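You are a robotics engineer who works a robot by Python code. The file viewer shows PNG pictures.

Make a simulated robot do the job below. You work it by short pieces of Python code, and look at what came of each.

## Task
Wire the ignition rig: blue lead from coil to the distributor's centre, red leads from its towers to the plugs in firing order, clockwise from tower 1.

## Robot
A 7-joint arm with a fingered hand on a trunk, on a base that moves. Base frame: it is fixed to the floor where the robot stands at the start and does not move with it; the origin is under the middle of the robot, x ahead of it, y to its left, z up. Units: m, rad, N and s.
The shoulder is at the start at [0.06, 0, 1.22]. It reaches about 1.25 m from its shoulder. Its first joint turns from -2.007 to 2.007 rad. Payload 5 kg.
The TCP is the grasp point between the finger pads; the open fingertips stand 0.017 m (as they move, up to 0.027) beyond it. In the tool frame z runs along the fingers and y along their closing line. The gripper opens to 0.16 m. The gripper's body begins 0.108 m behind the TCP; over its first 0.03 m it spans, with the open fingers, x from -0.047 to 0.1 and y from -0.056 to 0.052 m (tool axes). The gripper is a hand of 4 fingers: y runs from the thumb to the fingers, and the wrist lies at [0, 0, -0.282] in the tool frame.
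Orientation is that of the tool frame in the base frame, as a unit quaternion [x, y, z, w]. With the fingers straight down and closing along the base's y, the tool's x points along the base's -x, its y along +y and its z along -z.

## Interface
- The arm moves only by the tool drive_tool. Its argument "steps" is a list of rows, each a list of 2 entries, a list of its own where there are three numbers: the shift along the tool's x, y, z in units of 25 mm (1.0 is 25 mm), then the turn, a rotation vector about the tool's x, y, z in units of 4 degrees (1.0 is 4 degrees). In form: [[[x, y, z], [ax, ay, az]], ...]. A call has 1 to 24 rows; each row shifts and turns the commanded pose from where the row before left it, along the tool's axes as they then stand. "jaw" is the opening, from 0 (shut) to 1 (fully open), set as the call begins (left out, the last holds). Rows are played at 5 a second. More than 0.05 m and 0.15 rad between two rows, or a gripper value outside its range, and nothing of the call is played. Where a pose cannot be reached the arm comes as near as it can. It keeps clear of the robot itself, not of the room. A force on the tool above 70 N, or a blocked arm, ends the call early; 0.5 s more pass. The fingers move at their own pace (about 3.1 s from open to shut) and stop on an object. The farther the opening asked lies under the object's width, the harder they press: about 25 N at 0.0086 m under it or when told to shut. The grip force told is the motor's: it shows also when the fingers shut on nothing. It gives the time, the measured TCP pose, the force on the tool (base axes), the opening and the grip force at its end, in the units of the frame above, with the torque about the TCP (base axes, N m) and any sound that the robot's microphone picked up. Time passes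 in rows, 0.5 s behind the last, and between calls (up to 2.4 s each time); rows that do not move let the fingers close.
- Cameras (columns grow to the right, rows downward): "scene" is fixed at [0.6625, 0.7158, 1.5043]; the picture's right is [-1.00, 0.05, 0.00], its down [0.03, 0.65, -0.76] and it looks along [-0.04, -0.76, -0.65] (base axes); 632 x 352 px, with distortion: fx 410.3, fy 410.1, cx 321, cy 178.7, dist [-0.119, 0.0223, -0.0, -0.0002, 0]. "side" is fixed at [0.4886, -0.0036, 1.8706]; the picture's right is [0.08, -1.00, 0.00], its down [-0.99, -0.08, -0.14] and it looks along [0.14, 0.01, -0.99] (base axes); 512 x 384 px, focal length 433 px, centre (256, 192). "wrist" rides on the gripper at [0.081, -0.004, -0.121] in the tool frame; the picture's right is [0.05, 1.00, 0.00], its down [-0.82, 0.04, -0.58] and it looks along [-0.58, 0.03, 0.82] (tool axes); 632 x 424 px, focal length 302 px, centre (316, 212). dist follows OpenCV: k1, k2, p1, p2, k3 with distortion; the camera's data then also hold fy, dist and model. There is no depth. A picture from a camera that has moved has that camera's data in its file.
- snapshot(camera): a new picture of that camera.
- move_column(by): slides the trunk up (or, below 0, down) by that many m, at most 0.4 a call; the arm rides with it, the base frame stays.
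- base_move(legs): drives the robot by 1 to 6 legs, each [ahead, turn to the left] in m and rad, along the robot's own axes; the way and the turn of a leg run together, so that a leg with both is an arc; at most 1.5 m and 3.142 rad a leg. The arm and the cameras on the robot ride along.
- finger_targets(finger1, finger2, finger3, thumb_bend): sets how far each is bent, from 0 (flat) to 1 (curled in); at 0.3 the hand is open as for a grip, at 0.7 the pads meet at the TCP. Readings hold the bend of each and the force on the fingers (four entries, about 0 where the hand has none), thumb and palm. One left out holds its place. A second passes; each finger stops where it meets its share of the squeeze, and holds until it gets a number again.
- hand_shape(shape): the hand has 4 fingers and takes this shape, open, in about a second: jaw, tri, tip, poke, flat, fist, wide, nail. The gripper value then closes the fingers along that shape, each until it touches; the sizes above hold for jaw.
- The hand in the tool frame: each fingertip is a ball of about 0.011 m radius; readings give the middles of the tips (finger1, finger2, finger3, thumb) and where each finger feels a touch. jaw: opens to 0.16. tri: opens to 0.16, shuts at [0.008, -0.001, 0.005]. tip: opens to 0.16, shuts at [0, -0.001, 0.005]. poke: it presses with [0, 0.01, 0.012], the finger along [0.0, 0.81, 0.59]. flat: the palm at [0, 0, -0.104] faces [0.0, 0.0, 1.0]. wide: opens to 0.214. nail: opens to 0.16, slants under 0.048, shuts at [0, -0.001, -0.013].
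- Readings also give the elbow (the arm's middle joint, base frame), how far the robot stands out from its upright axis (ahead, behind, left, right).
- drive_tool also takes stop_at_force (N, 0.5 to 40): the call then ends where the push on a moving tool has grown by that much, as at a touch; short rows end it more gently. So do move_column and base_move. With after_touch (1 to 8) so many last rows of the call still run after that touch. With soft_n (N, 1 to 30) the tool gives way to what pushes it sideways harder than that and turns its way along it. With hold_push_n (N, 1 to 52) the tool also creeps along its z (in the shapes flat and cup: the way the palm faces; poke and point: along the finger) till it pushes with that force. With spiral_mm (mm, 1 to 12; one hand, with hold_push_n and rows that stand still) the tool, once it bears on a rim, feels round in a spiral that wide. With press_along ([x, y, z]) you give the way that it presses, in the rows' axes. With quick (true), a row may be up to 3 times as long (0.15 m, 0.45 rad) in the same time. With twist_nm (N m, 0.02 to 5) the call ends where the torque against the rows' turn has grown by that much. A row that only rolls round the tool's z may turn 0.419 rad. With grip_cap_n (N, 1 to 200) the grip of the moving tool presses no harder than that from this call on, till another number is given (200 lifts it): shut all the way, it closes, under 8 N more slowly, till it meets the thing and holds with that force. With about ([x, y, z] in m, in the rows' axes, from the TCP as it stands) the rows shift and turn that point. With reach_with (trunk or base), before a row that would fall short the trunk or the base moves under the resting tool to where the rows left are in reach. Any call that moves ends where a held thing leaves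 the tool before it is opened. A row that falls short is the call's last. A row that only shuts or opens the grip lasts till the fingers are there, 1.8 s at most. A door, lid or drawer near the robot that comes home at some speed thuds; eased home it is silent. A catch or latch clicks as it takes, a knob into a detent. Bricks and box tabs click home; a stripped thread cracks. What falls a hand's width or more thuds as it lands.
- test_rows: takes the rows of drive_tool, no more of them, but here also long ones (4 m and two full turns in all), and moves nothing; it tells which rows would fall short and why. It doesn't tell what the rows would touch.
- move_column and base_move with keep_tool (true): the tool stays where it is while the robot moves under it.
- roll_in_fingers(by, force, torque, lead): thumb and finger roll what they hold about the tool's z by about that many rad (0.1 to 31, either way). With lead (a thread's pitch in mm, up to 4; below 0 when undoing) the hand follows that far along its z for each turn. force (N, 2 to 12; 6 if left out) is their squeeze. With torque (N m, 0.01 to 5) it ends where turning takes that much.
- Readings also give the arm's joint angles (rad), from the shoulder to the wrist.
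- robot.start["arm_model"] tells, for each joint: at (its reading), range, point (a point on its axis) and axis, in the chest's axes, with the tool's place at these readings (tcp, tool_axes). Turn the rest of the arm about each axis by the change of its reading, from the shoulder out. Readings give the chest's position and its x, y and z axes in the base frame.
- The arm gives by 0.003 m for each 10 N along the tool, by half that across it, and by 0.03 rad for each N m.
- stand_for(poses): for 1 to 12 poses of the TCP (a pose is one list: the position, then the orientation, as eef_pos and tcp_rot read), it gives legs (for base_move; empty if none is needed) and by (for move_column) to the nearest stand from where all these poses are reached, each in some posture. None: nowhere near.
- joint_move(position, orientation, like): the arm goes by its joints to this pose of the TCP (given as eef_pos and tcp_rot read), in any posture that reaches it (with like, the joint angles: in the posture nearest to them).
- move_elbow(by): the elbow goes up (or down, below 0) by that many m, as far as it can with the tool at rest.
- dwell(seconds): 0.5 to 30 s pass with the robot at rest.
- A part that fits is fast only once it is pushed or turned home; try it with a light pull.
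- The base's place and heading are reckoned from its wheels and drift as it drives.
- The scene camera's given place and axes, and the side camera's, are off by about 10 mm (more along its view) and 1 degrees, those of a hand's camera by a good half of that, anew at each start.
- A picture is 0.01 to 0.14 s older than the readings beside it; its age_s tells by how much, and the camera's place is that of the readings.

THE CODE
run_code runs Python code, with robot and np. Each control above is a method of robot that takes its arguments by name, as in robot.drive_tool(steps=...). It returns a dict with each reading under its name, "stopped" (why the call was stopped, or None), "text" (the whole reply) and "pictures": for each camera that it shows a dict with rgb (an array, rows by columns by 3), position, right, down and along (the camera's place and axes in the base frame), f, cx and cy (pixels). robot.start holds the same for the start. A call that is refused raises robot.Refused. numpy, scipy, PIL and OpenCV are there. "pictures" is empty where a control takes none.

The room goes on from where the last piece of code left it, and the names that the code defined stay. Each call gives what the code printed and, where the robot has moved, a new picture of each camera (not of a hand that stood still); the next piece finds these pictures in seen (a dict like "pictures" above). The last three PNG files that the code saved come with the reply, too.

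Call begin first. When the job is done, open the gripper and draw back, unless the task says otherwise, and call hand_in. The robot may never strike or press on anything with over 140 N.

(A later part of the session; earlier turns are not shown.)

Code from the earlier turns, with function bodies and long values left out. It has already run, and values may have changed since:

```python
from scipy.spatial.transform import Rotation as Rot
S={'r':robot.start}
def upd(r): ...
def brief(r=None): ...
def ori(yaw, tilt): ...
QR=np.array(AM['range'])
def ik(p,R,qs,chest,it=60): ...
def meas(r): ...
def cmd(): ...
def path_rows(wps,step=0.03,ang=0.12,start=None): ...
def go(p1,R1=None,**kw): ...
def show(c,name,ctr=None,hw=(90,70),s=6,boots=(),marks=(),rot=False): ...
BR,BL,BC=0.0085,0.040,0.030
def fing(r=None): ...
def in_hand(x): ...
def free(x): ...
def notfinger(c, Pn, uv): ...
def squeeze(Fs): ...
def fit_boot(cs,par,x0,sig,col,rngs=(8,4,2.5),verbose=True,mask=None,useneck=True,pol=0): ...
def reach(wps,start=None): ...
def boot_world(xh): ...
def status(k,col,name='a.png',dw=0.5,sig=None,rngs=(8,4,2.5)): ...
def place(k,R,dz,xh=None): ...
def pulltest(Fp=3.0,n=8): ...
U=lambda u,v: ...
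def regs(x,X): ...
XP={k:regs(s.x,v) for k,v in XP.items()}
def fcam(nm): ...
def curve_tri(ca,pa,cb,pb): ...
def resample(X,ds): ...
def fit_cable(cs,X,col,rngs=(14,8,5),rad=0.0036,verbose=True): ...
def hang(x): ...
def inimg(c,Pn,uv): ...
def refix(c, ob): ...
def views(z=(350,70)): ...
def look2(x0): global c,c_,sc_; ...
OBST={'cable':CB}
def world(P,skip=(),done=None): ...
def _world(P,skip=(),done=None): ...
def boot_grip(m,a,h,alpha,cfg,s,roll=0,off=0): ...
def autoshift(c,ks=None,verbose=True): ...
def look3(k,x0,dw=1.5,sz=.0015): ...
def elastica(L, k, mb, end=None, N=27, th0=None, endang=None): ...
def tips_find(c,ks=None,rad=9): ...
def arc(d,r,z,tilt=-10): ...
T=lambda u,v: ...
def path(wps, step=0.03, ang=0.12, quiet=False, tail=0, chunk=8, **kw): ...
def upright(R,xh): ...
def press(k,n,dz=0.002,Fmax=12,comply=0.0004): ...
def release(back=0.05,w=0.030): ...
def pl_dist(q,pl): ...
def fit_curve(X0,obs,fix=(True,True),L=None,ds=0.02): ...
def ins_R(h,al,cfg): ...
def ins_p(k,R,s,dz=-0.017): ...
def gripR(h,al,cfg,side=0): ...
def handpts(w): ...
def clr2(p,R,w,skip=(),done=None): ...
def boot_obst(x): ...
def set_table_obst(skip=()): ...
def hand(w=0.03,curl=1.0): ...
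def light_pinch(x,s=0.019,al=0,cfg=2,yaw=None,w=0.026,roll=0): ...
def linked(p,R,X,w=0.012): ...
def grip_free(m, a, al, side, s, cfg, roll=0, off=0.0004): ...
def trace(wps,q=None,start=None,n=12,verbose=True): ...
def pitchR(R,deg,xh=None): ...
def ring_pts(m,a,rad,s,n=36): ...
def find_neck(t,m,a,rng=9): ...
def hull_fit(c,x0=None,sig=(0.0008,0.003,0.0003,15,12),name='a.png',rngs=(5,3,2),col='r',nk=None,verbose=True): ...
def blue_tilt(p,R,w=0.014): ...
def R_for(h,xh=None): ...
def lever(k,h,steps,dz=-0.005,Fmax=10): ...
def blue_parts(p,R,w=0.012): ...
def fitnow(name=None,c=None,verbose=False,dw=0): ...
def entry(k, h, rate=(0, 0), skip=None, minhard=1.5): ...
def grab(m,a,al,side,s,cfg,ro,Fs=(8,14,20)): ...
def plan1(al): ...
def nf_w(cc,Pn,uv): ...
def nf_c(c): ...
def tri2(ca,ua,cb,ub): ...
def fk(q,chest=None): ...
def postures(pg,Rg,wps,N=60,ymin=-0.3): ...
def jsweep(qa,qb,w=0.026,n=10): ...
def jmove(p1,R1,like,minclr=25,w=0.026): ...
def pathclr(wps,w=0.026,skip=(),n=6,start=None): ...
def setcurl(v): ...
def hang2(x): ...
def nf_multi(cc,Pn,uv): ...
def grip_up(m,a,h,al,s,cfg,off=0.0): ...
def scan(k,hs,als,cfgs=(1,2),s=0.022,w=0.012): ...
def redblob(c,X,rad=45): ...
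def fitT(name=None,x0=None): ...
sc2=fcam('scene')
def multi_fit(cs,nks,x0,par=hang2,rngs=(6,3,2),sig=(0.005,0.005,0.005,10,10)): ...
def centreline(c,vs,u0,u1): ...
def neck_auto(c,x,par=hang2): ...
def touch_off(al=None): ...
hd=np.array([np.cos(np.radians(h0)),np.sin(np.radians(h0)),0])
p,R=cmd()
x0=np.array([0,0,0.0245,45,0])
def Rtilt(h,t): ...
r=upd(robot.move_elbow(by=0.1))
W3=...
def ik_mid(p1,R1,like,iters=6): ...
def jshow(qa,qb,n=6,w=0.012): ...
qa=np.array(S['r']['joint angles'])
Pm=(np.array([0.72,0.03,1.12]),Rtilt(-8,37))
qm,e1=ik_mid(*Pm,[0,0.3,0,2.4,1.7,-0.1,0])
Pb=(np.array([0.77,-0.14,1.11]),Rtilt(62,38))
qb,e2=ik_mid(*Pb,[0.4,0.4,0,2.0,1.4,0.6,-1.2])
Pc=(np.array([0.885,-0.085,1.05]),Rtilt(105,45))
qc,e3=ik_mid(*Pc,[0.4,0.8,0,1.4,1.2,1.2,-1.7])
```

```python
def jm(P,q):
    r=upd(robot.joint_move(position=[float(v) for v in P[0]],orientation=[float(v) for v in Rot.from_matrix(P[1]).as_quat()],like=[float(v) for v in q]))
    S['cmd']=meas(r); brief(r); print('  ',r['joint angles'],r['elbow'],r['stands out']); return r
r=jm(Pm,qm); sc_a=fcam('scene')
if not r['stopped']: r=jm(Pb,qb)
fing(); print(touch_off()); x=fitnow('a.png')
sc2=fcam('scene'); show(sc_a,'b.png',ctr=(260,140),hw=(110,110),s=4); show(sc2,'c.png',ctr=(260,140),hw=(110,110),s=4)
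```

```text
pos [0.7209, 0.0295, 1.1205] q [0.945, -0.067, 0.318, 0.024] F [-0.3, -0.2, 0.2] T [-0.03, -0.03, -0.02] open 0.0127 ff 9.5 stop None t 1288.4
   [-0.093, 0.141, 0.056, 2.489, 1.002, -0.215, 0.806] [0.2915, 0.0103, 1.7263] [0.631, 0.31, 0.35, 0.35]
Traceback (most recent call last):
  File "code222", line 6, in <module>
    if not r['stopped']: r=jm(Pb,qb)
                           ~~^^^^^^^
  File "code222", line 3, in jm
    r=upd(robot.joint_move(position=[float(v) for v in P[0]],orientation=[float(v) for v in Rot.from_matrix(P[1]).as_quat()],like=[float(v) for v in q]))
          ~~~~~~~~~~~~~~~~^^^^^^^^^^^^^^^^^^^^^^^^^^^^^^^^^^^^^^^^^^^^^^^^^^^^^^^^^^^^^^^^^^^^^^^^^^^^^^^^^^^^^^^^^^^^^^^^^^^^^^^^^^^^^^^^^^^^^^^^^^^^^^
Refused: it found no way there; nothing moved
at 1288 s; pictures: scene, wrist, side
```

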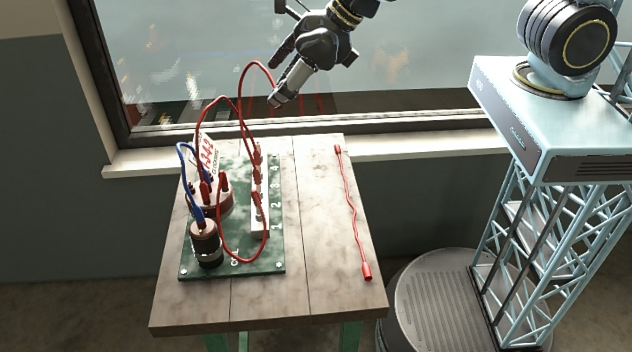

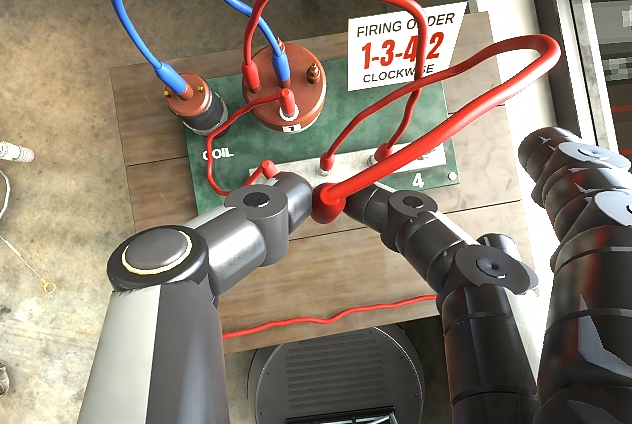

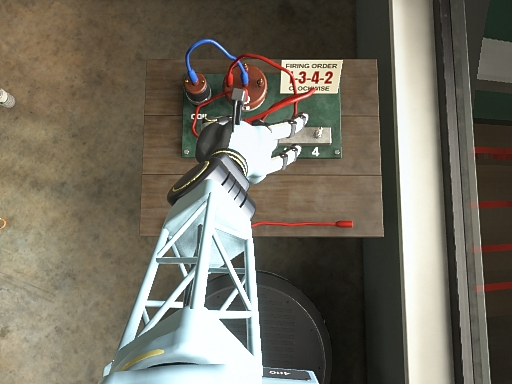

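```python
import inspect
r=robot.snapshot(camera='scene')
print(r.keys())
```

```text
dict_keys(['stopped', 'text', 'taken', 'pictures'])
at 1288 s; pictures: none, as the robot has not moved
```

```python
from PIL import Image
for cam in ['scene','side','wrist']:
    r=robot.snapshot(camera=cam)
    im=r['pictures'][cam]['rgb']
    Image.fromarray(im).resize((im.shape[1]*2,im.shape[0]*2),Image.LANCZOS).save(f'/tmp/{cam}.png')
brief(); fing()
```

```text
pos [0.7209, 0.0295, 1.1205] q [0.945, -0.067, 0.318, 0.024] F [-0.3, -0.2, 0.2] T [-0.03, -0.03, -0.02] open 0.0127 ff 9.5 stop None t 1288.4
  tips [-0.0001, 0.0161, 0.0059] [0.0001, -0.0187, 0.0044] ff [0.0, 9.1, 0.0, 0.0, 9.5, 0.0] touch [None, [-0.0021, 0.0077, 0.0055], None, [0.0002, -0.0097, 0.003]] mF None open 0.0127 grip 9.5
at 1288 s; pictures: scene.png, side.png, wrist.png
```

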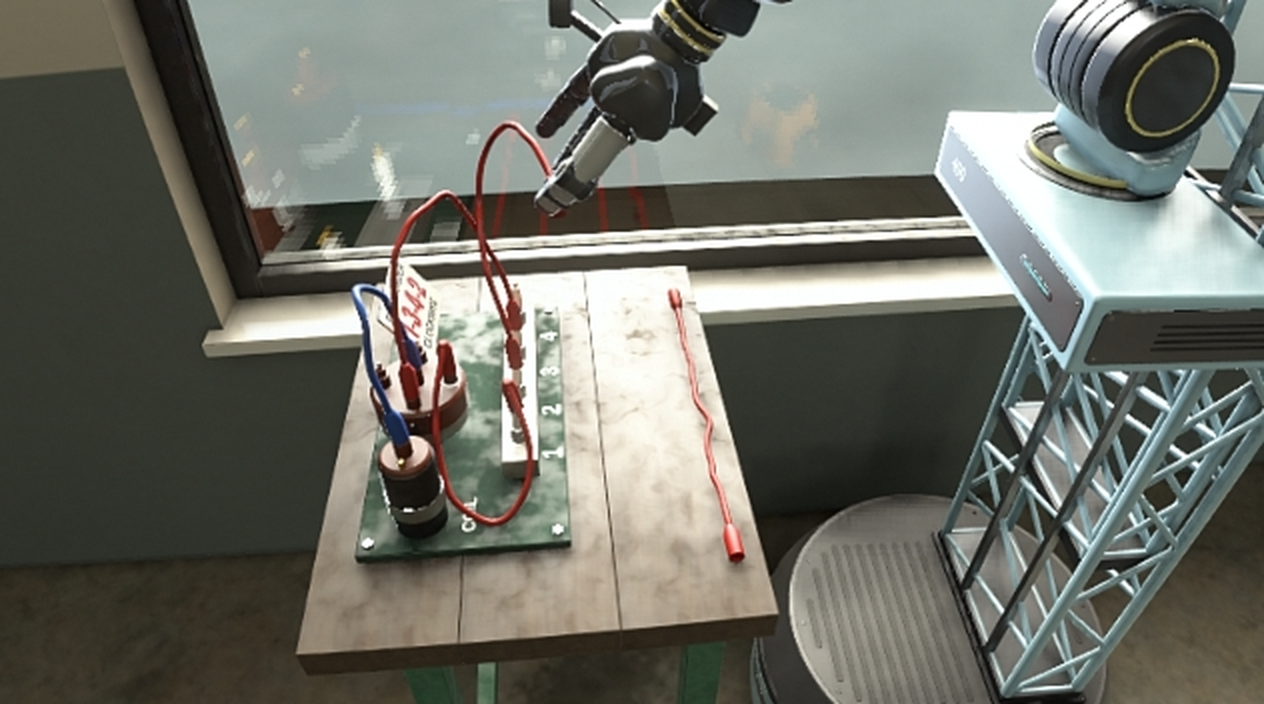

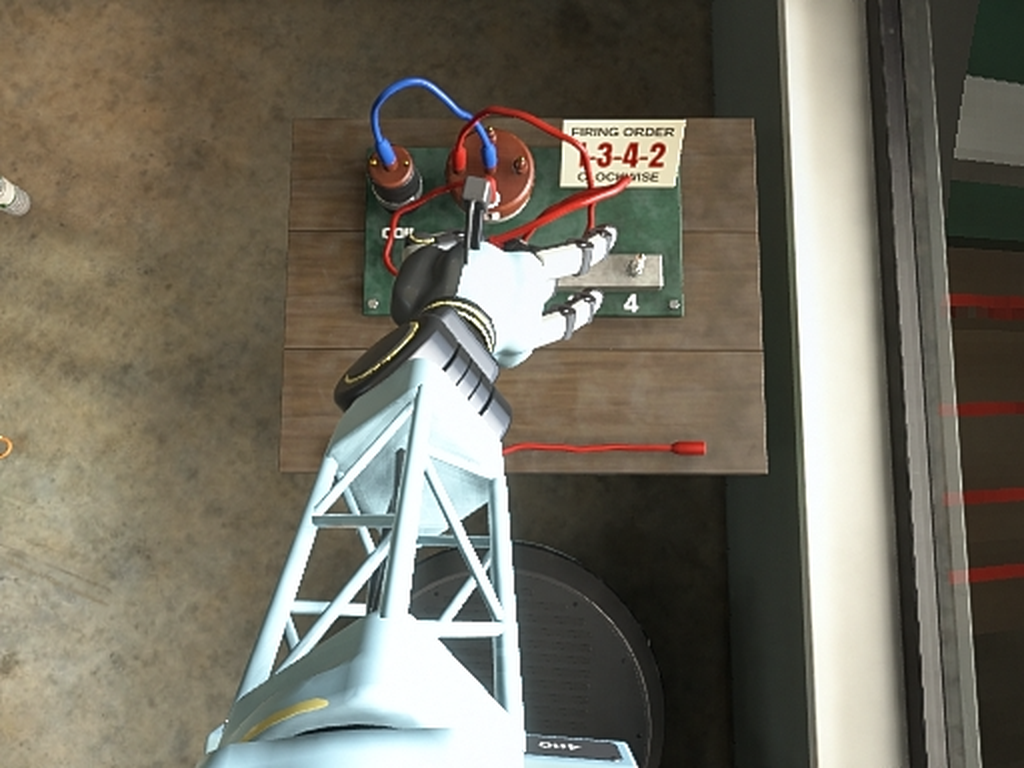

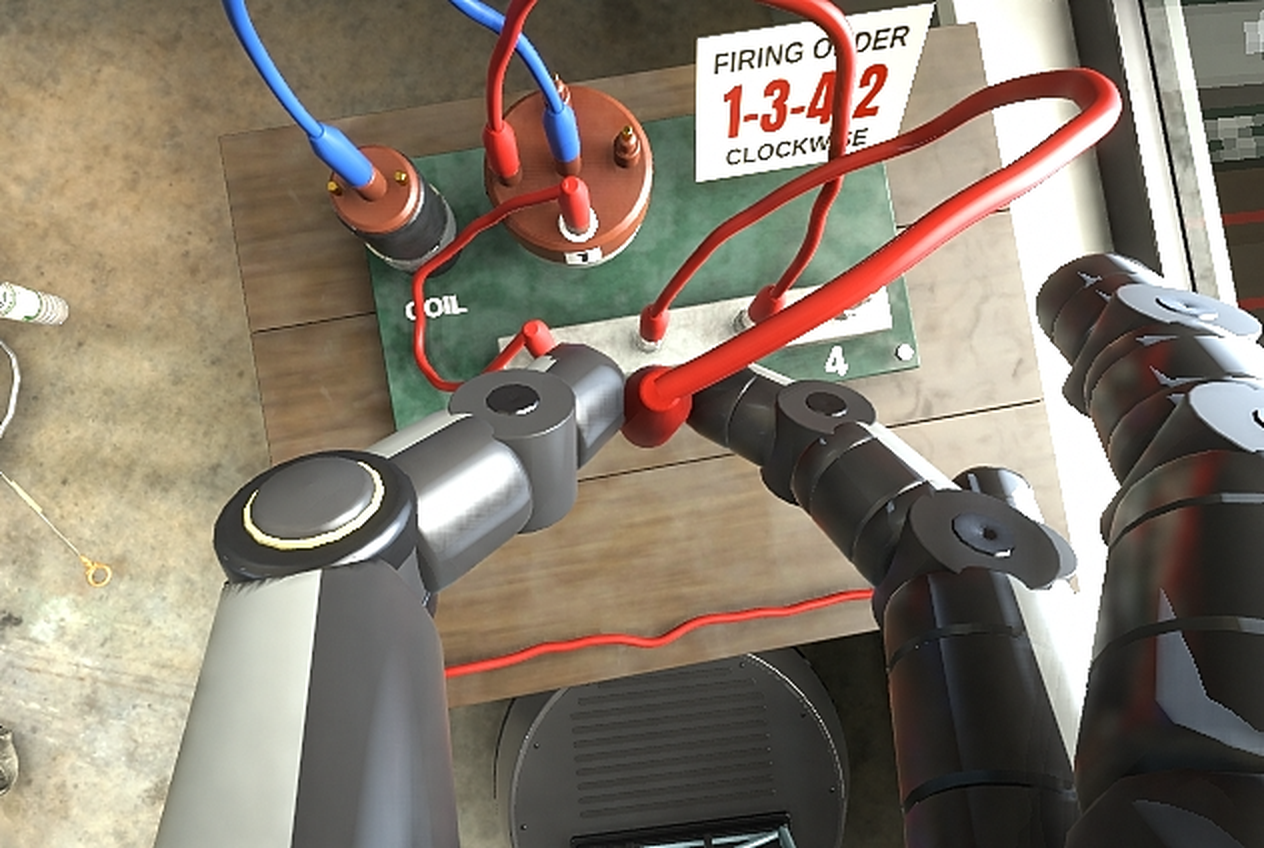

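```python
qa=np.array(S['r']['joint angles']); print(qa,qb,qc,QR.round(2).tolist())
jshow(qa,qb,n=6); print(); jshow(qb,qc,n=6)
print('cart'); trace([Pb,Pc]); print(reach([Pb,Pc]))
rows,_,_=path_rows([Pb,Pc],0.12,0.35,None); print(robot.test_rows(steps=rows)['text'])
pathclr([Pb,Pc],0.012)
```

```text
[-0.093  0.141  0.056  2.489  1.002 -0.215  0.806] [ 0.5127  0.4679 -0.0145  1.9964  0.8837  0.9314 -0.676 ] [ 0.337   0.9135 -0.0261  1.3462  0.6397  1.4435 -0.8916] [[-1.95, 1.95], [-0.31, 2.71], [-2.57, 2.57], [0.03, 2.57], [-2.86, 2.86], [-2.01, 2.01], [-3.0, 3.0]]
   [0.742 0.016 1.106] axis [-0.24 -0.04 -0.97] elbow [0.32 0.   1.72] ((99, '', ''), (57.2, 'f1', 'r2')) d 0.197
   [ 0.758 -0.005  1.097] axis [-0.29 -0.09 -0.95] elbow [ 0.35 -0.02  1.71] ((99, '', ''), (42.6, 'f1', 'r2')) d 0.186
   [ 0.77  -0.031  1.093] axis [-0.29 -0.13 -0.95] elbow [ 0.37 -0.04  1.7 ] ((99, '', ''), (24.6, 'ftip', 'r2')) d 0.185
   [ 0.777 -0.062  1.094] axis [-0.25 -0.15 -0.96] elbow [ 0.39 -0.07  1.69] ((99, '', ''), (27.3, 'ftip', 'r2')) d 0.195
   [ 0.777 -0.099  1.1  ] axis [-0.17 -0.15 -0.97] elbow [ 0.4  -0.1   1.68] ((99, '', ''), (53.8, 'ttip', 'r2')) d 0.217
   [ 0.77 -0.14  1.11] axis [-0.06 -0.12 -0.99] elbow [ 0.41 -0.13  1.66] ((99, '', ''), (91.8, 'ttip', 'r2')) d 0.248

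   [ 0.797 -0.132  1.104] axis [-0.03 -0.1  -0.99] elbow [ 0.44 -0.14  1.64] ((99, '', ''), (72.2, 'ttip', 'r2')) d 0.239
   [ 0.821 -0.123  1.097] axis [-0.01 -0.09 -1.  ] elbow [ 0.47 -0.14  1.62] ((99, '', ''), (56.6, 'ttip', 'r2')) d 0.231
   [ 0.841 -0.113  1.087] axis [ 0.   -0.07 -1.  ] elbow [ 0.5  -0.15  1.59] ((99, '', ''), (46.0, 'ttip', 'r2')) d 0.223
   [ 0.858 -0.104  1.076] axis [ 0.01 -0.05 -1.  ] elbow [ 0.53 -0.15  1.57] ((99, '', ''), (41.6, 'ttip', 'r2')) d 0.214
   [ 0.873 -0.094  1.063] axis [ 0.01 -0.03 -1.  ] elbow [ 0.55 -0.14  1.54] ((99, '', ''), (43.1, 'ttip', 'r2')) d 0.206
   [ 0.885 -0.085  1.05 ] axis [ 0.   -0.01 -1.  ] elbow [ 0.58 -0.14  1.51] ((92.9, 'f3', 'sign'), (48.6, 'ttip', 'r2')) d 0.197
cart
   [ 0.77 -0.14  1.11] q [ 1.48  1.17  1.48  2.   -0.73  0.83  0.69] elbow [ 0.27 -0.46  1.43] err 0.1
   [ 0.88 -0.08  1.05] q [ 0.99  1.48  1.48  1.34 -0.68  1.46  0.01] elbow [ 0.49 -0.39  1.28] err 0.1
True
every row is in reach
fingertips at the last pose, as now bent (base frame): [[0.969, -0.036, 1.067], [0.898, -0.075, 1.044], [0.98, -0.076, 1.024], [0.865, -0.086, 1.046]]
    ((99, '', ''), (59.2, 'ftip', 'r2'))
    ((93.4, 'f3', 'sign'), (34.8, 'ttip', 'r2'))
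at 1288 s; pictures: scene, wrist, side
```

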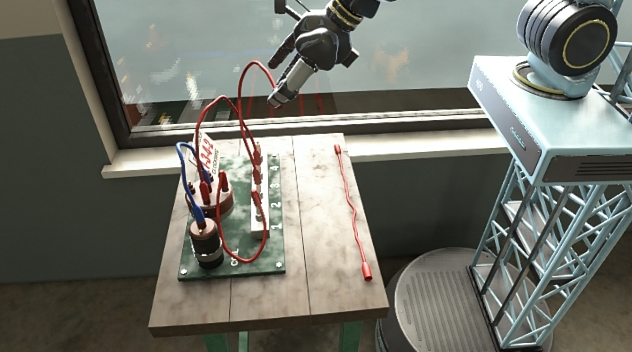

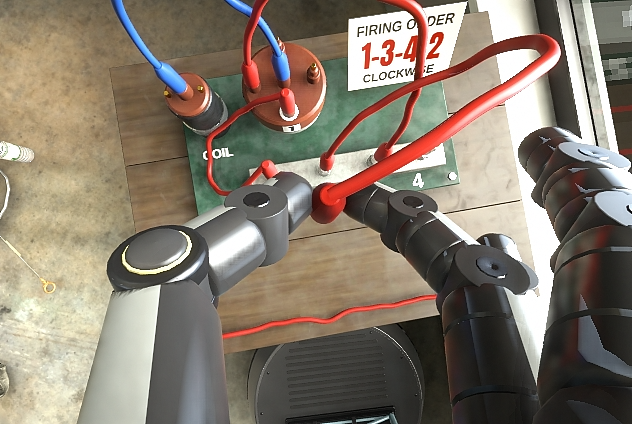

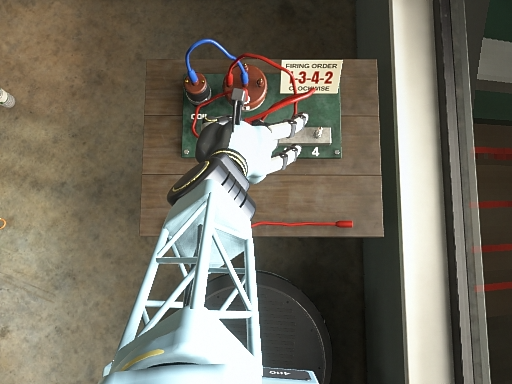

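```python
squeeze((20,))
qa=np.array(S['r']['joint angles'])
t=0.4; qi=qa*(1-t)+np.array(qb)*t; p_,R_,_,_=fk(qi)
p_=np.array([0.735,-0.045,1.115]); qi,e=ik_mid(p_,R_,qi); print(qi.round(2),e)
jshow(qa,qi,4)
try:
    jm((p_,R_),qi); fing()
except robot.Refused as ex: print('refused',ex)
```

```text
tips [-0.0001, 0.0161, 0.0059] [0.0001, -0.0187, 0.0044] ff [0.1, 9.1, 0.1, 0.0, 9.6, 0.0] touch [None, [-0.0026, 0.0083, 0.004], None, [0.0004, -0.0092, 0.0042]] mF [-0.28, 0.02, -0.02] open 0.0127 grip 9.3
[ 0.2   0.2  -0.    2.33  0.91  0.3   0.19] 2.84209987713377e-06
   [0.728 0.015 1.115] axis [-0.21 -0.01 -0.98] elbow [0.3  0.   1.72] ((99, '', ''), (78.7, 'f1', 'r2')) d 0.209
   [ 0.733 -0.004  1.113] axis [-0.25 -0.05 -0.97] elbow [ 0.31 -0.01  1.72] ((99, '', ''), (73.3, 'f1', 'r2')) d 0.206
   [ 0.735 -0.023  1.113] axis [-0.28 -0.08 -0.96] elbow [ 0.31 -0.02  1.72] ((99, '', ''), (66.8, 'ftip', 'r2')) d 0.208
   [ 0.735 -0.045  1.115] axis [-0.29 -0.1  -0.95] elbow [ 0.32 -0.03  1.72] ((99, '', ''), (68.0, 'ftip', 'r2')) d 0.215
pos [0.7344, -0.0448, 1.1155] q [0.958, 0.162, 0.234, -0.038] F [0.3, -0.8, 0.9] T [-0.01, 0.01, -0.01] open 0.0126 ff 8.8 stop None t 1291.5
   [0.188, 0.201, -0.01, 2.332, 0.913, 0.302, 0.195] [0.3213, -0.0275, 1.7195] [0.69, 0.31, 0.35, 0.35]
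  tips [-0.0008, 0.015, 0.0057] [0.0006, -0.0203, 0.0042] ff [0.1, 8.9, 0.1, 0.0, 9.8, 0.0] touch [None, [-0.0019, 0.0084, 0.0038], None, [-0.0005, -0.0103, 0.0036]] mF None open 0.0126 grip 8.8
at 1292 s; pictures: scene, wrist, side
```

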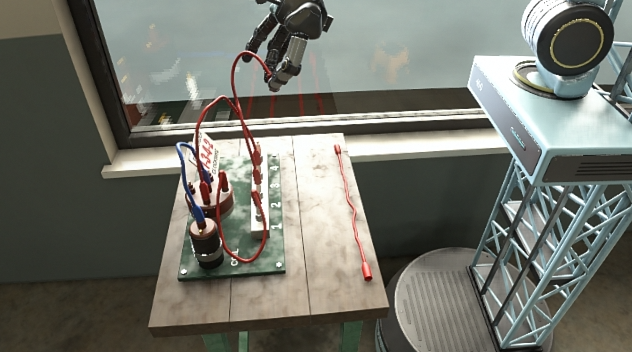

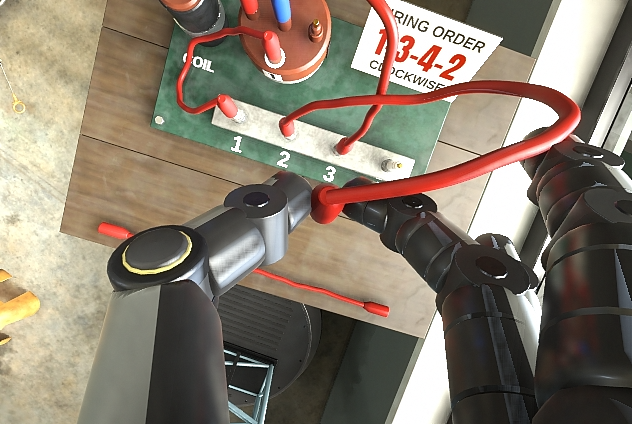

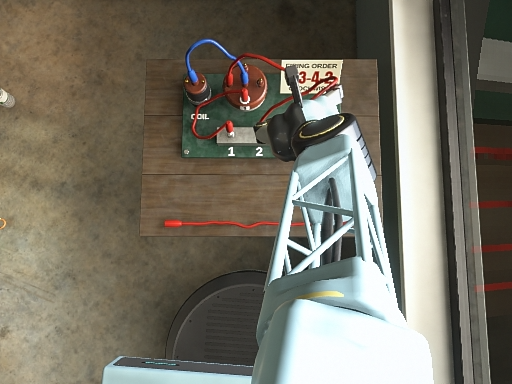

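```python
qa=np.array(S['r']['joint angles'])
Pb=(np.array([0.785,-0.13,1.11]),Rtilt(58,38)); qb,e=ik_mid(*Pb,qb); print(qb.round(2),e)
jshow(qa,qb,4)
try:
    jm(Pb,qb); fing()
except robot.Refused as ex: print('refused',ex)
```

```text
[ 0.5   0.46 -0.    2.01  0.93  0.88 -0.63] 6.653074114618021e-08
   [ 0.752 -0.059  1.11 ] axis [-0.28 -0.13 -0.95] elbow [ 0.35 -0.05  1.71] ((99, '', ''), (52.9, 'ftip', 'r2')) d 0.211
   [ 0.766 -0.079  1.108] axis [-0.23 -0.15 -0.96] elbow [ 0.37 -0.07  1.7 ] ((99, '', ''), (50.7, 'ftip', 'r2')) d 0.215
   [ 0.777 -0.103  1.108] axis [-0.16 -0.14 -0.98] elbow [ 0.39 -0.09  1.68] ((99, '', ''), (57.7, 'ttip', 'r2')) d 0.226
   [ 0.785 -0.13   1.11 ] axis [-0.07 -0.11 -0.99] elbow [ 0.41 -0.12  1.67] ((99, '', ''), (75.0, 'ttip', 'r2')) d 0.242
pos [0.7857, -0.1295, 1.1099] q [0.827, 0.457, 0.286, -0.158] F [0.3, 0.1, 0.3] T [0.01, -0.04, 0.02] open 0.0127 ff 9.2 stop None t 1296.5
   [0.501, 0.464, 0.007, 2.007, 0.93, 0.873, -0.63] [0.4045, -0.1259, 1.666] [0.777, 0.31, 0.35, 0.35]
  tips [-0.0008, 0.015, 0.0057] [-0.0004, -0.0188, 0.0033] ff [0.0, 15.6, 0.0, 0.0, 16.6, 0.0] touch [None, [-0.0018, 0.0078, 0.0029], None, [-0.0001, -0.009, 0.0047]] mF None open 0.0127 grip 9.2
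at 1297 s; pictures: scene, wrist, side
```

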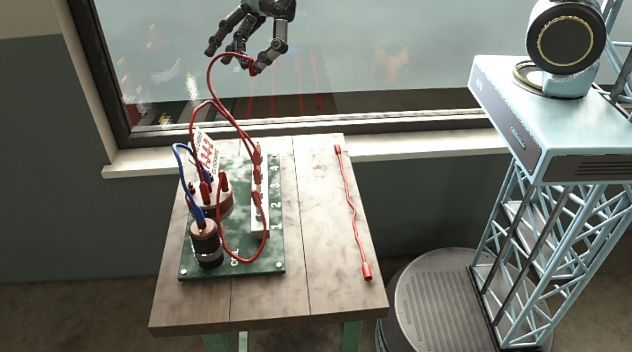

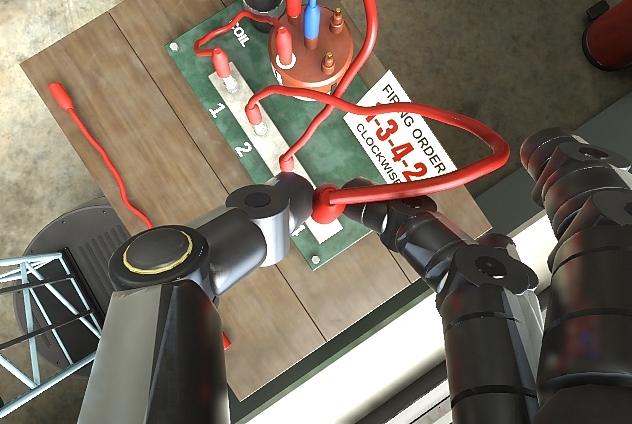

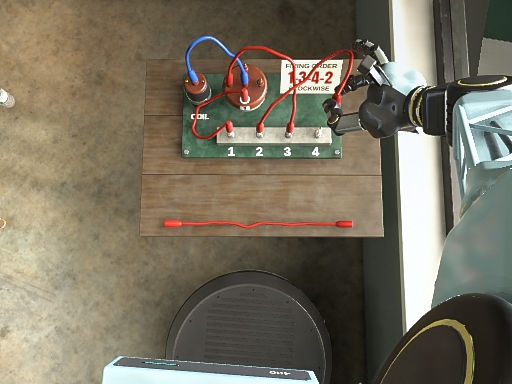

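```python
qa=np.array(S['r']['joint angles'])
Pc=(np.array([0.885,-0.075,1.05]),Rtilt(103,45)); qc,e=ik_mid(*Pc,qc); print(qc.round(2),e)
jshow(qa,qc,4)
try:
    jm(Pc,qc); fing()
    x=fitnow('/tmp/a.png',verbose=True)
except robot.Refused as ex: print('refused',ex)
```

```text
[ 0.34  0.9  -0.    1.37  0.65  1.4  -0.87] 1.1697538191927064e-06
   [ 0.821 -0.113  1.101] axis [-0.03 -0.09 -1.  ] elbow [ 0.45 -0.14  1.63] ((99, '', ''), (47.7, 'ttip', 'r2')) d 0.229
   [ 0.849 -0.099  1.088] axis [-0.   -0.06 -1.  ] elbow [ 0.5  -0.14  1.6 ] ((99, '', ''), (34.4, 'ttip', 'r2')) d 0.218
   [ 0.87  -0.086  1.07 ] axis [ 0.01 -0.04 -1.  ] elbow [ 0.54 -0.14  1.56] ((99, '', ''), (36.1, 'ttip', 'r2')) d 0.206
   [ 0.885 -0.075  1.05 ] axis [ 0.   -0.01 -1.  ] elbow [ 0.57 -0.14  1.51] ((93.7, 'f3', 'sign'), (42.8, 'ttip', 'r2')) d 0.193
pos [0.8854, -0.0764, 1.0499] q [0.575, 0.723, 0.239, -0.3] F [0.1, 0.2, 1.4] T [0.0, 0.02, -0.04] open 0.0121 ff 18.1 stop None t 1299.2
   [0.365, 0.901, 0.033, 1.375, 0.628, 1.395, -0.852] [0.5694, -0.1463, 1.515] [0.876, 0.31, 0.35, 0.35]
  tips [-0.0008, 0.015, 0.0057] [-0.0004, -0.0188, 0.0033] ff [0.0, 16.5, 0.0, 0.1, 17.5, 0.1] touch [None, [-0.0009, 0.0083, 0.0038], None, [0.0006, -0.0091, 0.0037]] mF None open 0.0121 grip 18.1
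hull [ -0.0015  -0.0008   0.0248  46.1617 -14.3603] neck [336.2 197.7] q 0.13 n 18 med 0.27
/tmp/a.png origin 280 158 scale 10
t 1299.2 xh [ -0.0015  -0.0008   0.0248  46.1617 -14.3603]
at 1299 s; pictures: scene, wrist, side, a.png
```

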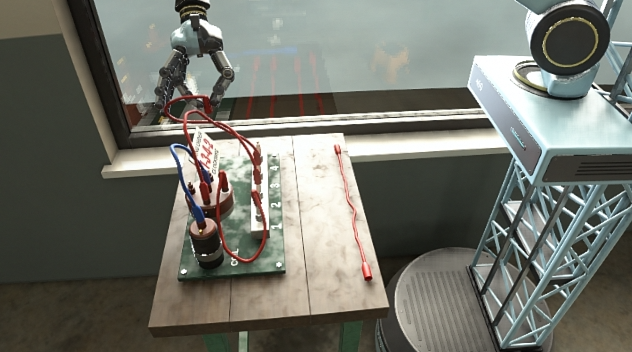

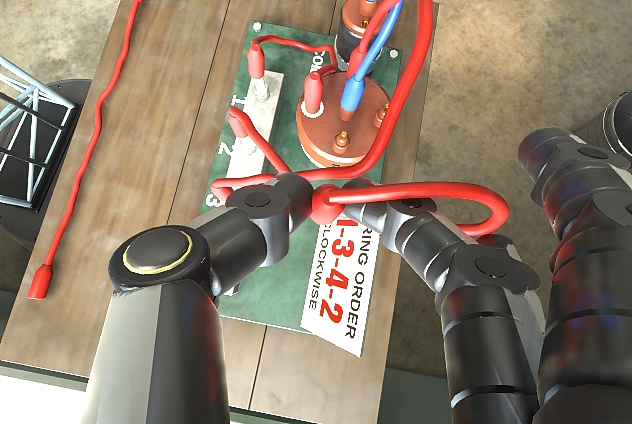

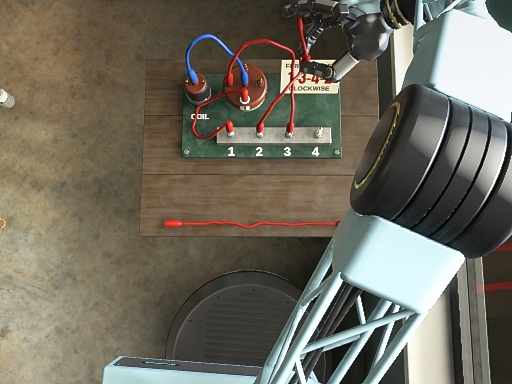

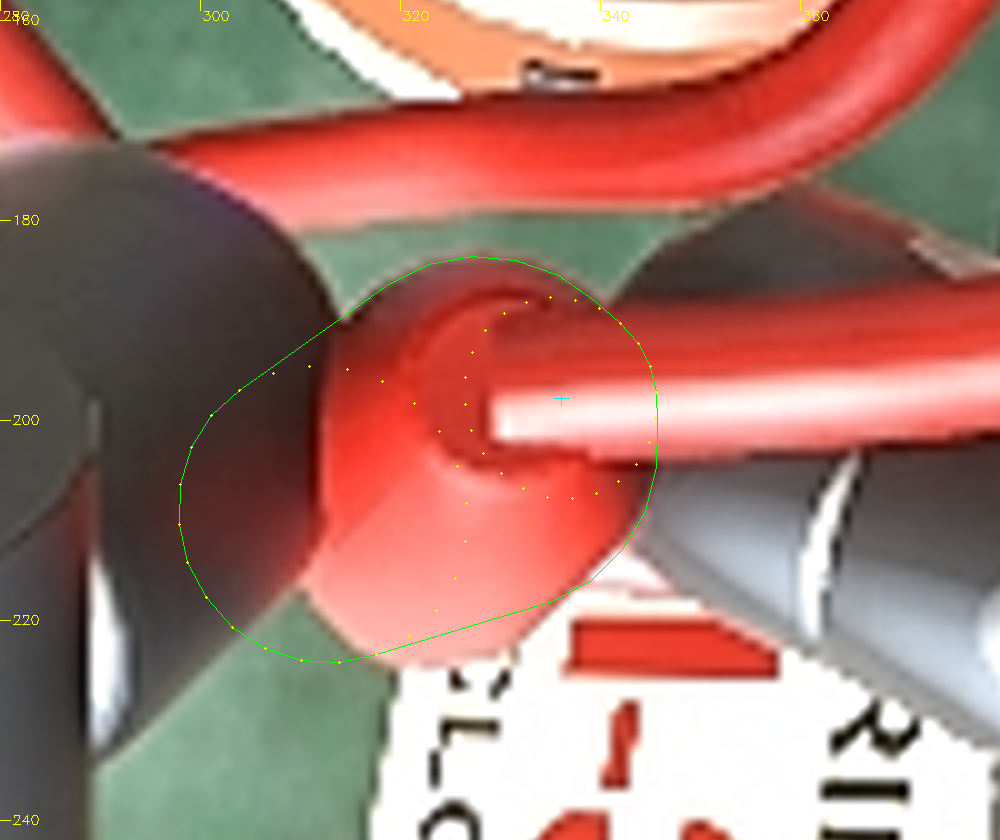

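```python
c=S['c']
x=hull_fit(c,x0=[-0.0002,0,0.0247,44,0],nk=np.array([329.5,196.]),name='/tmp/a.png')
cs=fcam('scene'); cd=fcam('side')
show(cs,'/tmp/b.png',ctr=(215,150),hw=(75,65),s=7,marks=OBST['r2'][::3])
show(cd,'/tmp/c.png',ctr=(270,75),hw=(90,70),s=6,marks=OBST['r2'][::3])
```

```text
hull [-0.0018  0.0003  0.0248 43.2361  1.0968] neck [329.5 196. ] q 9.0 n 19 med 0.29
/tmp/a.png origin 280 158 scale 10
/tmp/b.png origin 140 85 scale 7
/tmp/c.png origin 180 5 scale 6
at 1299 s; pictures: a.png, b.png, c.png
```

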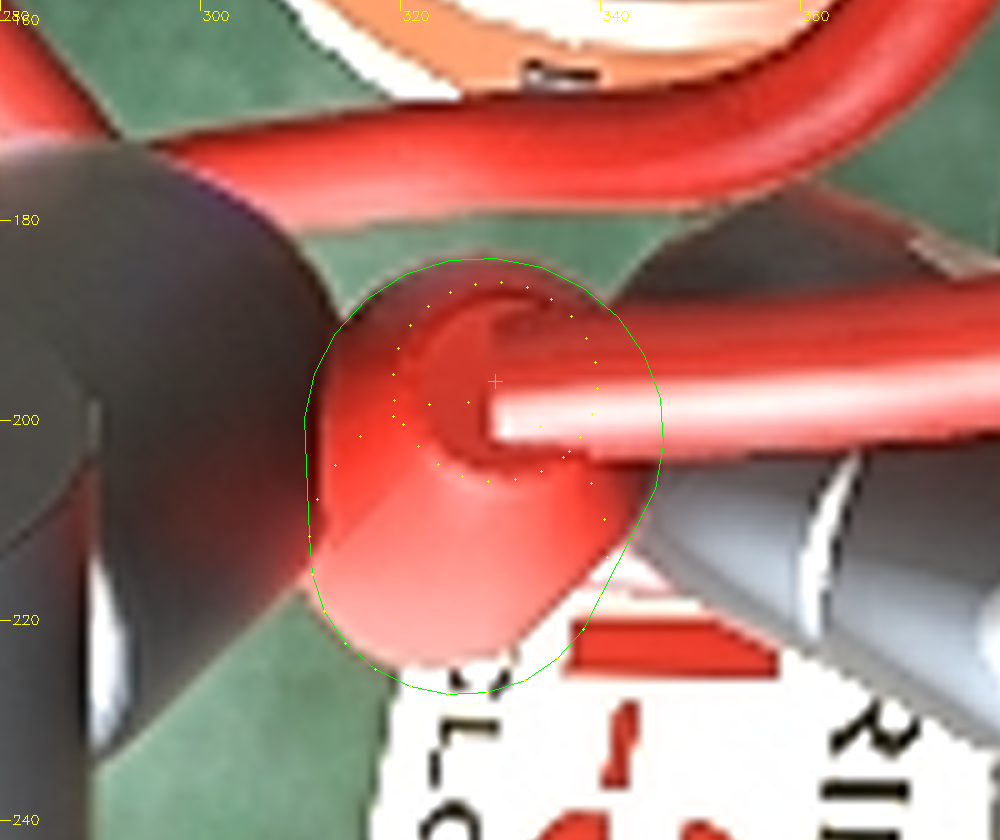

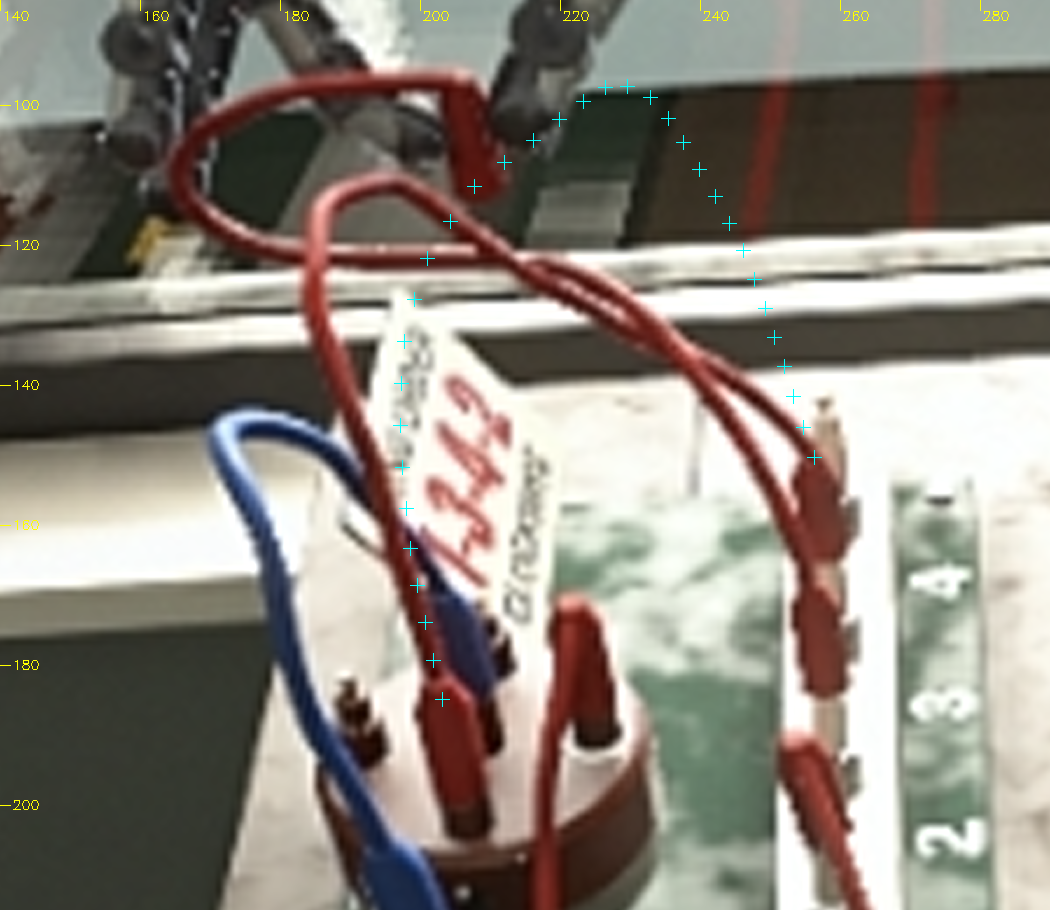

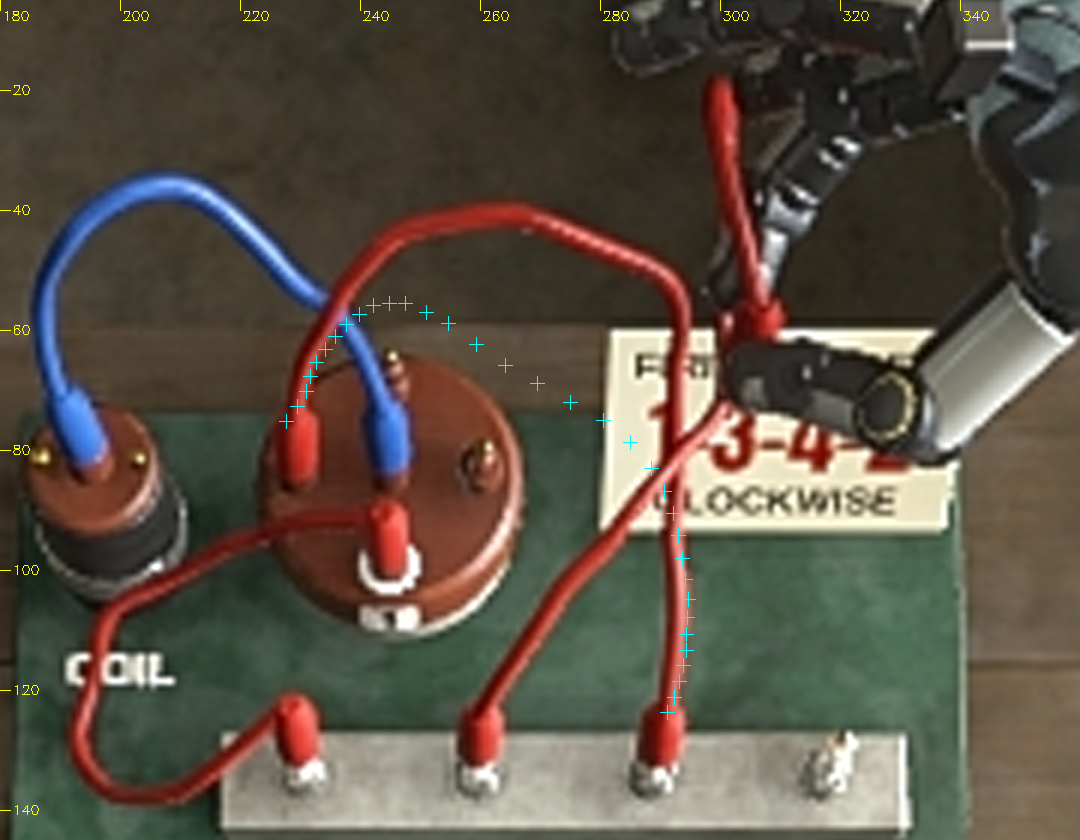

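```python
sd=[(230,73),(232,63),(237,54),(245,44),(255,41),(266,40.5),(280,46),(291,50),(293.5,56),(293,70),(292,85),(292,100),(292.5,112),(291,122)]
sc=[(203,181),(197,166),(192,149),(187,135),(185,125),(185.5,116),(190,112),(197,111),(205,117),(215,124),(228,130),(240,137),(250,143),(256,149)]
sc=[(u,v+2) for u,v in sc]
X0=OBST['r2'].copy(); X0[:,0]+=0.06*np.sin(np.linspace(0,np.pi,len(X0))); X0[:,2]-=0.03*np.sin(np.linspace(0,np.pi,len(X0)))
X2=fit_curve(X0,[(cd,sd),(cs,sc)]); print(X2.round(3))
m,a=boot_world(S['xh']); nk=m-a*BL
X0=np.array([XP['P2']+[0,0,0.022],[0.83,-0.03,0.99],[0.88,-0.07,1.01],[0.96,-0.07,1.03],[0.94,-0.075,1.06],nk])
sd3=[(260,122),(266,113),(275,102),(284,93),(292,83),(301,73),(301,58),(300,19),(302,35),(305,50),(306,57)]
sc3=[(256,168),(247,149),(238,136),(228,127),(218,122.5),(200,122),(182,121),(171,118),(165.5,110),(169,104),(180,98),(195,96.5),(205,97)]
sc3=[(u,v+2) for u,v in sc3]
X3=fit_curve(X0,[(cd,sd3),(cs,sc3)]); print(X3.round(3))
show(c,'/tmp/a.png',ctr=(316,212),hw=(316,212),s=2,marks=list(X2)+list(X3))
```

```text
len 0.389 [np.float64(0.7), np.float64(0.3)]
[[ 0.88   0.089  0.953]
 [ 0.883  0.082  0.972]
 [ 0.888  0.079  0.991]
 [ 0.891  0.074  1.011]
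 [ 0.895  0.066  1.03 ]
 [ 0.9    0.058  1.047]
 [ 0.905  0.044  1.061]
 [ 0.908  0.025  1.067]
 [ 0.909  0.005  1.066]
 [ 0.906 -0.014  1.059]
 [ 0.905 -0.033  1.051]
 [ 0.902 -0.049  1.038]
 [ 0.89  -0.052  1.022]
 [ 0.875 -0.052  1.007]
 [ 0.859 -0.052  0.995]
 [ 0.842 -0.054  0.983]
 [ 0.827 -0.056  0.969]
 [ 0.812 -0.059  0.955]
 [ 0.797 -0.06   0.94 ]
 [ 0.785 -0.059  0.924]]
len 0.391 [np.float64(1.3), np.float64(1.1)]
[[ 0.781  0.011  0.923]
 [ 0.788  0.007  0.944]
 [ 0.796 -0.002  0.964]
 [ 0.808 -0.014  0.98 ]
 [ 0.822 -0.028  0.992]
 [ 0.838 -0.043  0.998]
 [ 0.857 -0.056  1.   ]
 [ 0.876 -0.069  0.999]
 [ 0.899 -0.069  0.998]
 [ 0.922 -0.068  0.998]
 [ 0.945 -0.068  1.002]
 [ 0.966 -0.065  1.011]
 [ 0.98  -0.061  1.028]
 [ 0.969 -0.058  1.048]
 [ 0.951 -0.059  1.062]
 [ 0.929 -0.062  1.066]
 [ 0.906 -0.067  1.064]
 [ 0.885 -0.074  1.061]]
/tmp/a.png origin 0 0 scale 2
at 1299 s; pictures: a.png
```

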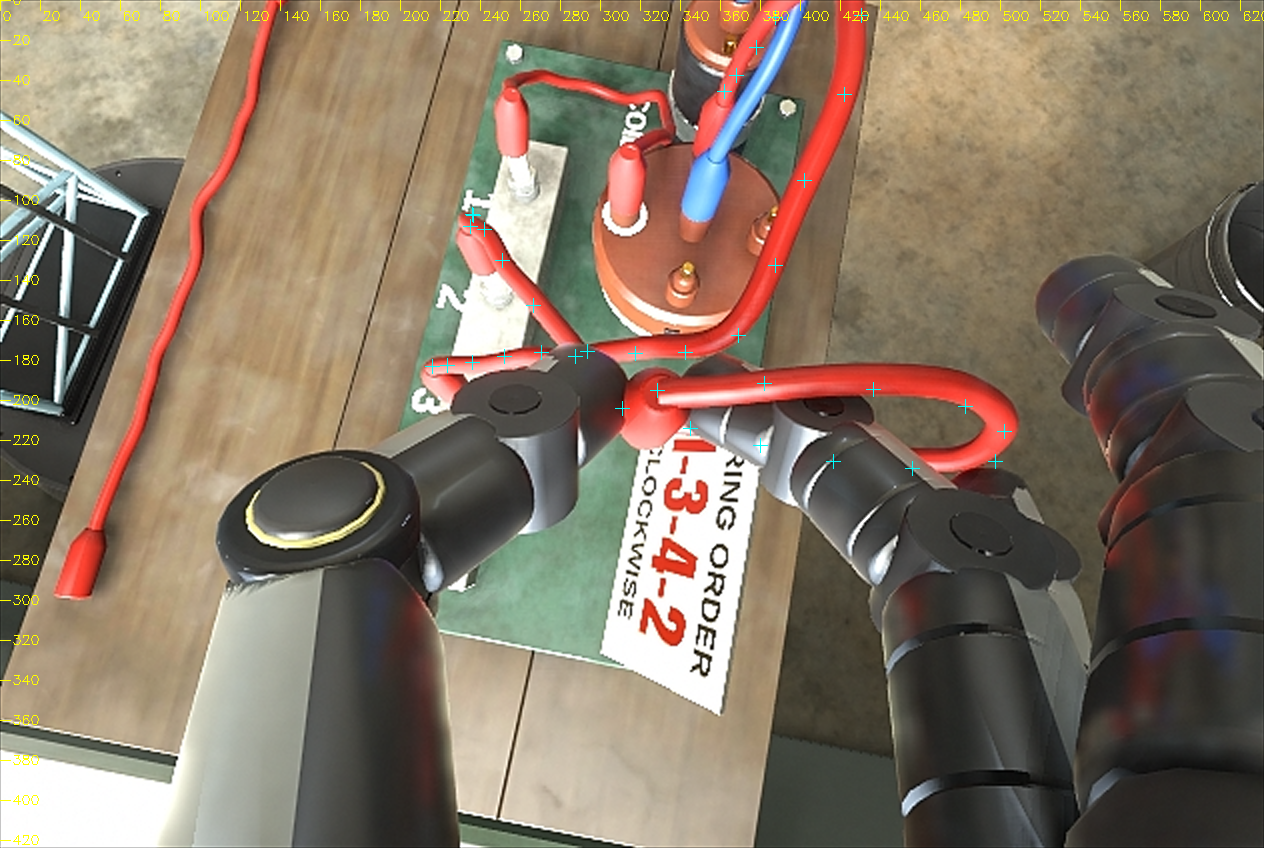

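```python
OBST['r2_old']=None; r2_old=OBST['r2'].copy(); del OBST['r2_old']
OBST['r2']=resample(X2,0.005)
R=Rtilt(103,45)
w1=(np.array([0.927,-0.075,1.05]),R); w2=(np.array([0.927,-0.058,1.018]),R); w3=(np.array([0.915,-0.03,0.992]),R); w4=(np.array([0.888,0.005,0.985]),R)
pathclr([w1,w2,w3,w4],0.012); print(reach([w1,w2,w3,w4])); trace([w1,w2,w3,w4])
r=path([w1,w2],step=0.012,stop_at_force=None) if False else path([w1,w2],step=0.012); fing()
cs=fcam('scene'); cd=fcam('side')
show(cs,'/tmp/b.png',ctr=(205,150),hw=(75,65),s=7)
show(cd,'/tmp/c.png',ctr=(270,75),hw=(90,70),s=6)
```

```text
((96.7, 'f3', 'sign'), (4.6, 'ftip', 'r2'))
    ((72.5, 'ftip', 'sign'), (3.3, 'ttip', 'r2'))
    ((48.4, 'ftip', 'sign'), (-12.8, 'thumb', 'r2'))
    ((28.0, 'ftip', 'C'), (-16.0, 'thumb', 'r2'))
True
   [ 0.93 -0.08  1.05] q [ 0.35  0.97  0.03  1.22  0.63  1.45 -0.79] elbow [ 0.59 -0.15  1.48] err 0.0
   [ 0.93 -0.06  1.02] q [ 0.33  1.    0.04  1.24  0.63  1.4  -0.81] elbow [ 0.6  -0.14  1.47] err 0.0
   [ 0.92 -0.03  0.99] q [ 0.31  1.    0.05  1.31  0.65  1.33 -0.83] elbow [ 0.6  -0.13  1.47] err 0.0
   [0.89 0.   0.98] q [ 0.29  0.95  0.06  1.44  0.67  1.24 -0.86] elbow [ 0.59 -0.12  1.49] err 0.0
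pos [0.927, -0.0576, 1.0178] q [0.575, 0.722, 0.239, -0.301] F [0.3, -0.9, -0.3] T [0.0, 0.02, -0.01] open 0.0121 ff 8.9 stop None t 1301.3
  err mm [ 0.   0.4 -0.2] deg [ 0.2   0.11 -0.04] q [0.333, 1.002, 0.051, 1.243, 0.628, 1.396, -0.799] elbow [0.6027, -0.1415, 1.4695]
  tips [-0.0008, 0.015, 0.0057] [-0.0004, -0.0188, 0.0033] ff [0.0, 9.2, 0.1, 0.0, 9.8, 0.0] touch [None, [-0.0001, 0.0081, 0.0054], None, [-0.0002, -0.0089, 0.0038]] mF None open 0.0121 grip 8.9
/tmp/b.png origin 130 85 scale 7
/tmp/c.png origin 180 5 scale 6
at 1301 s; pictures: scene, wrist, side, b.png, c.png
```

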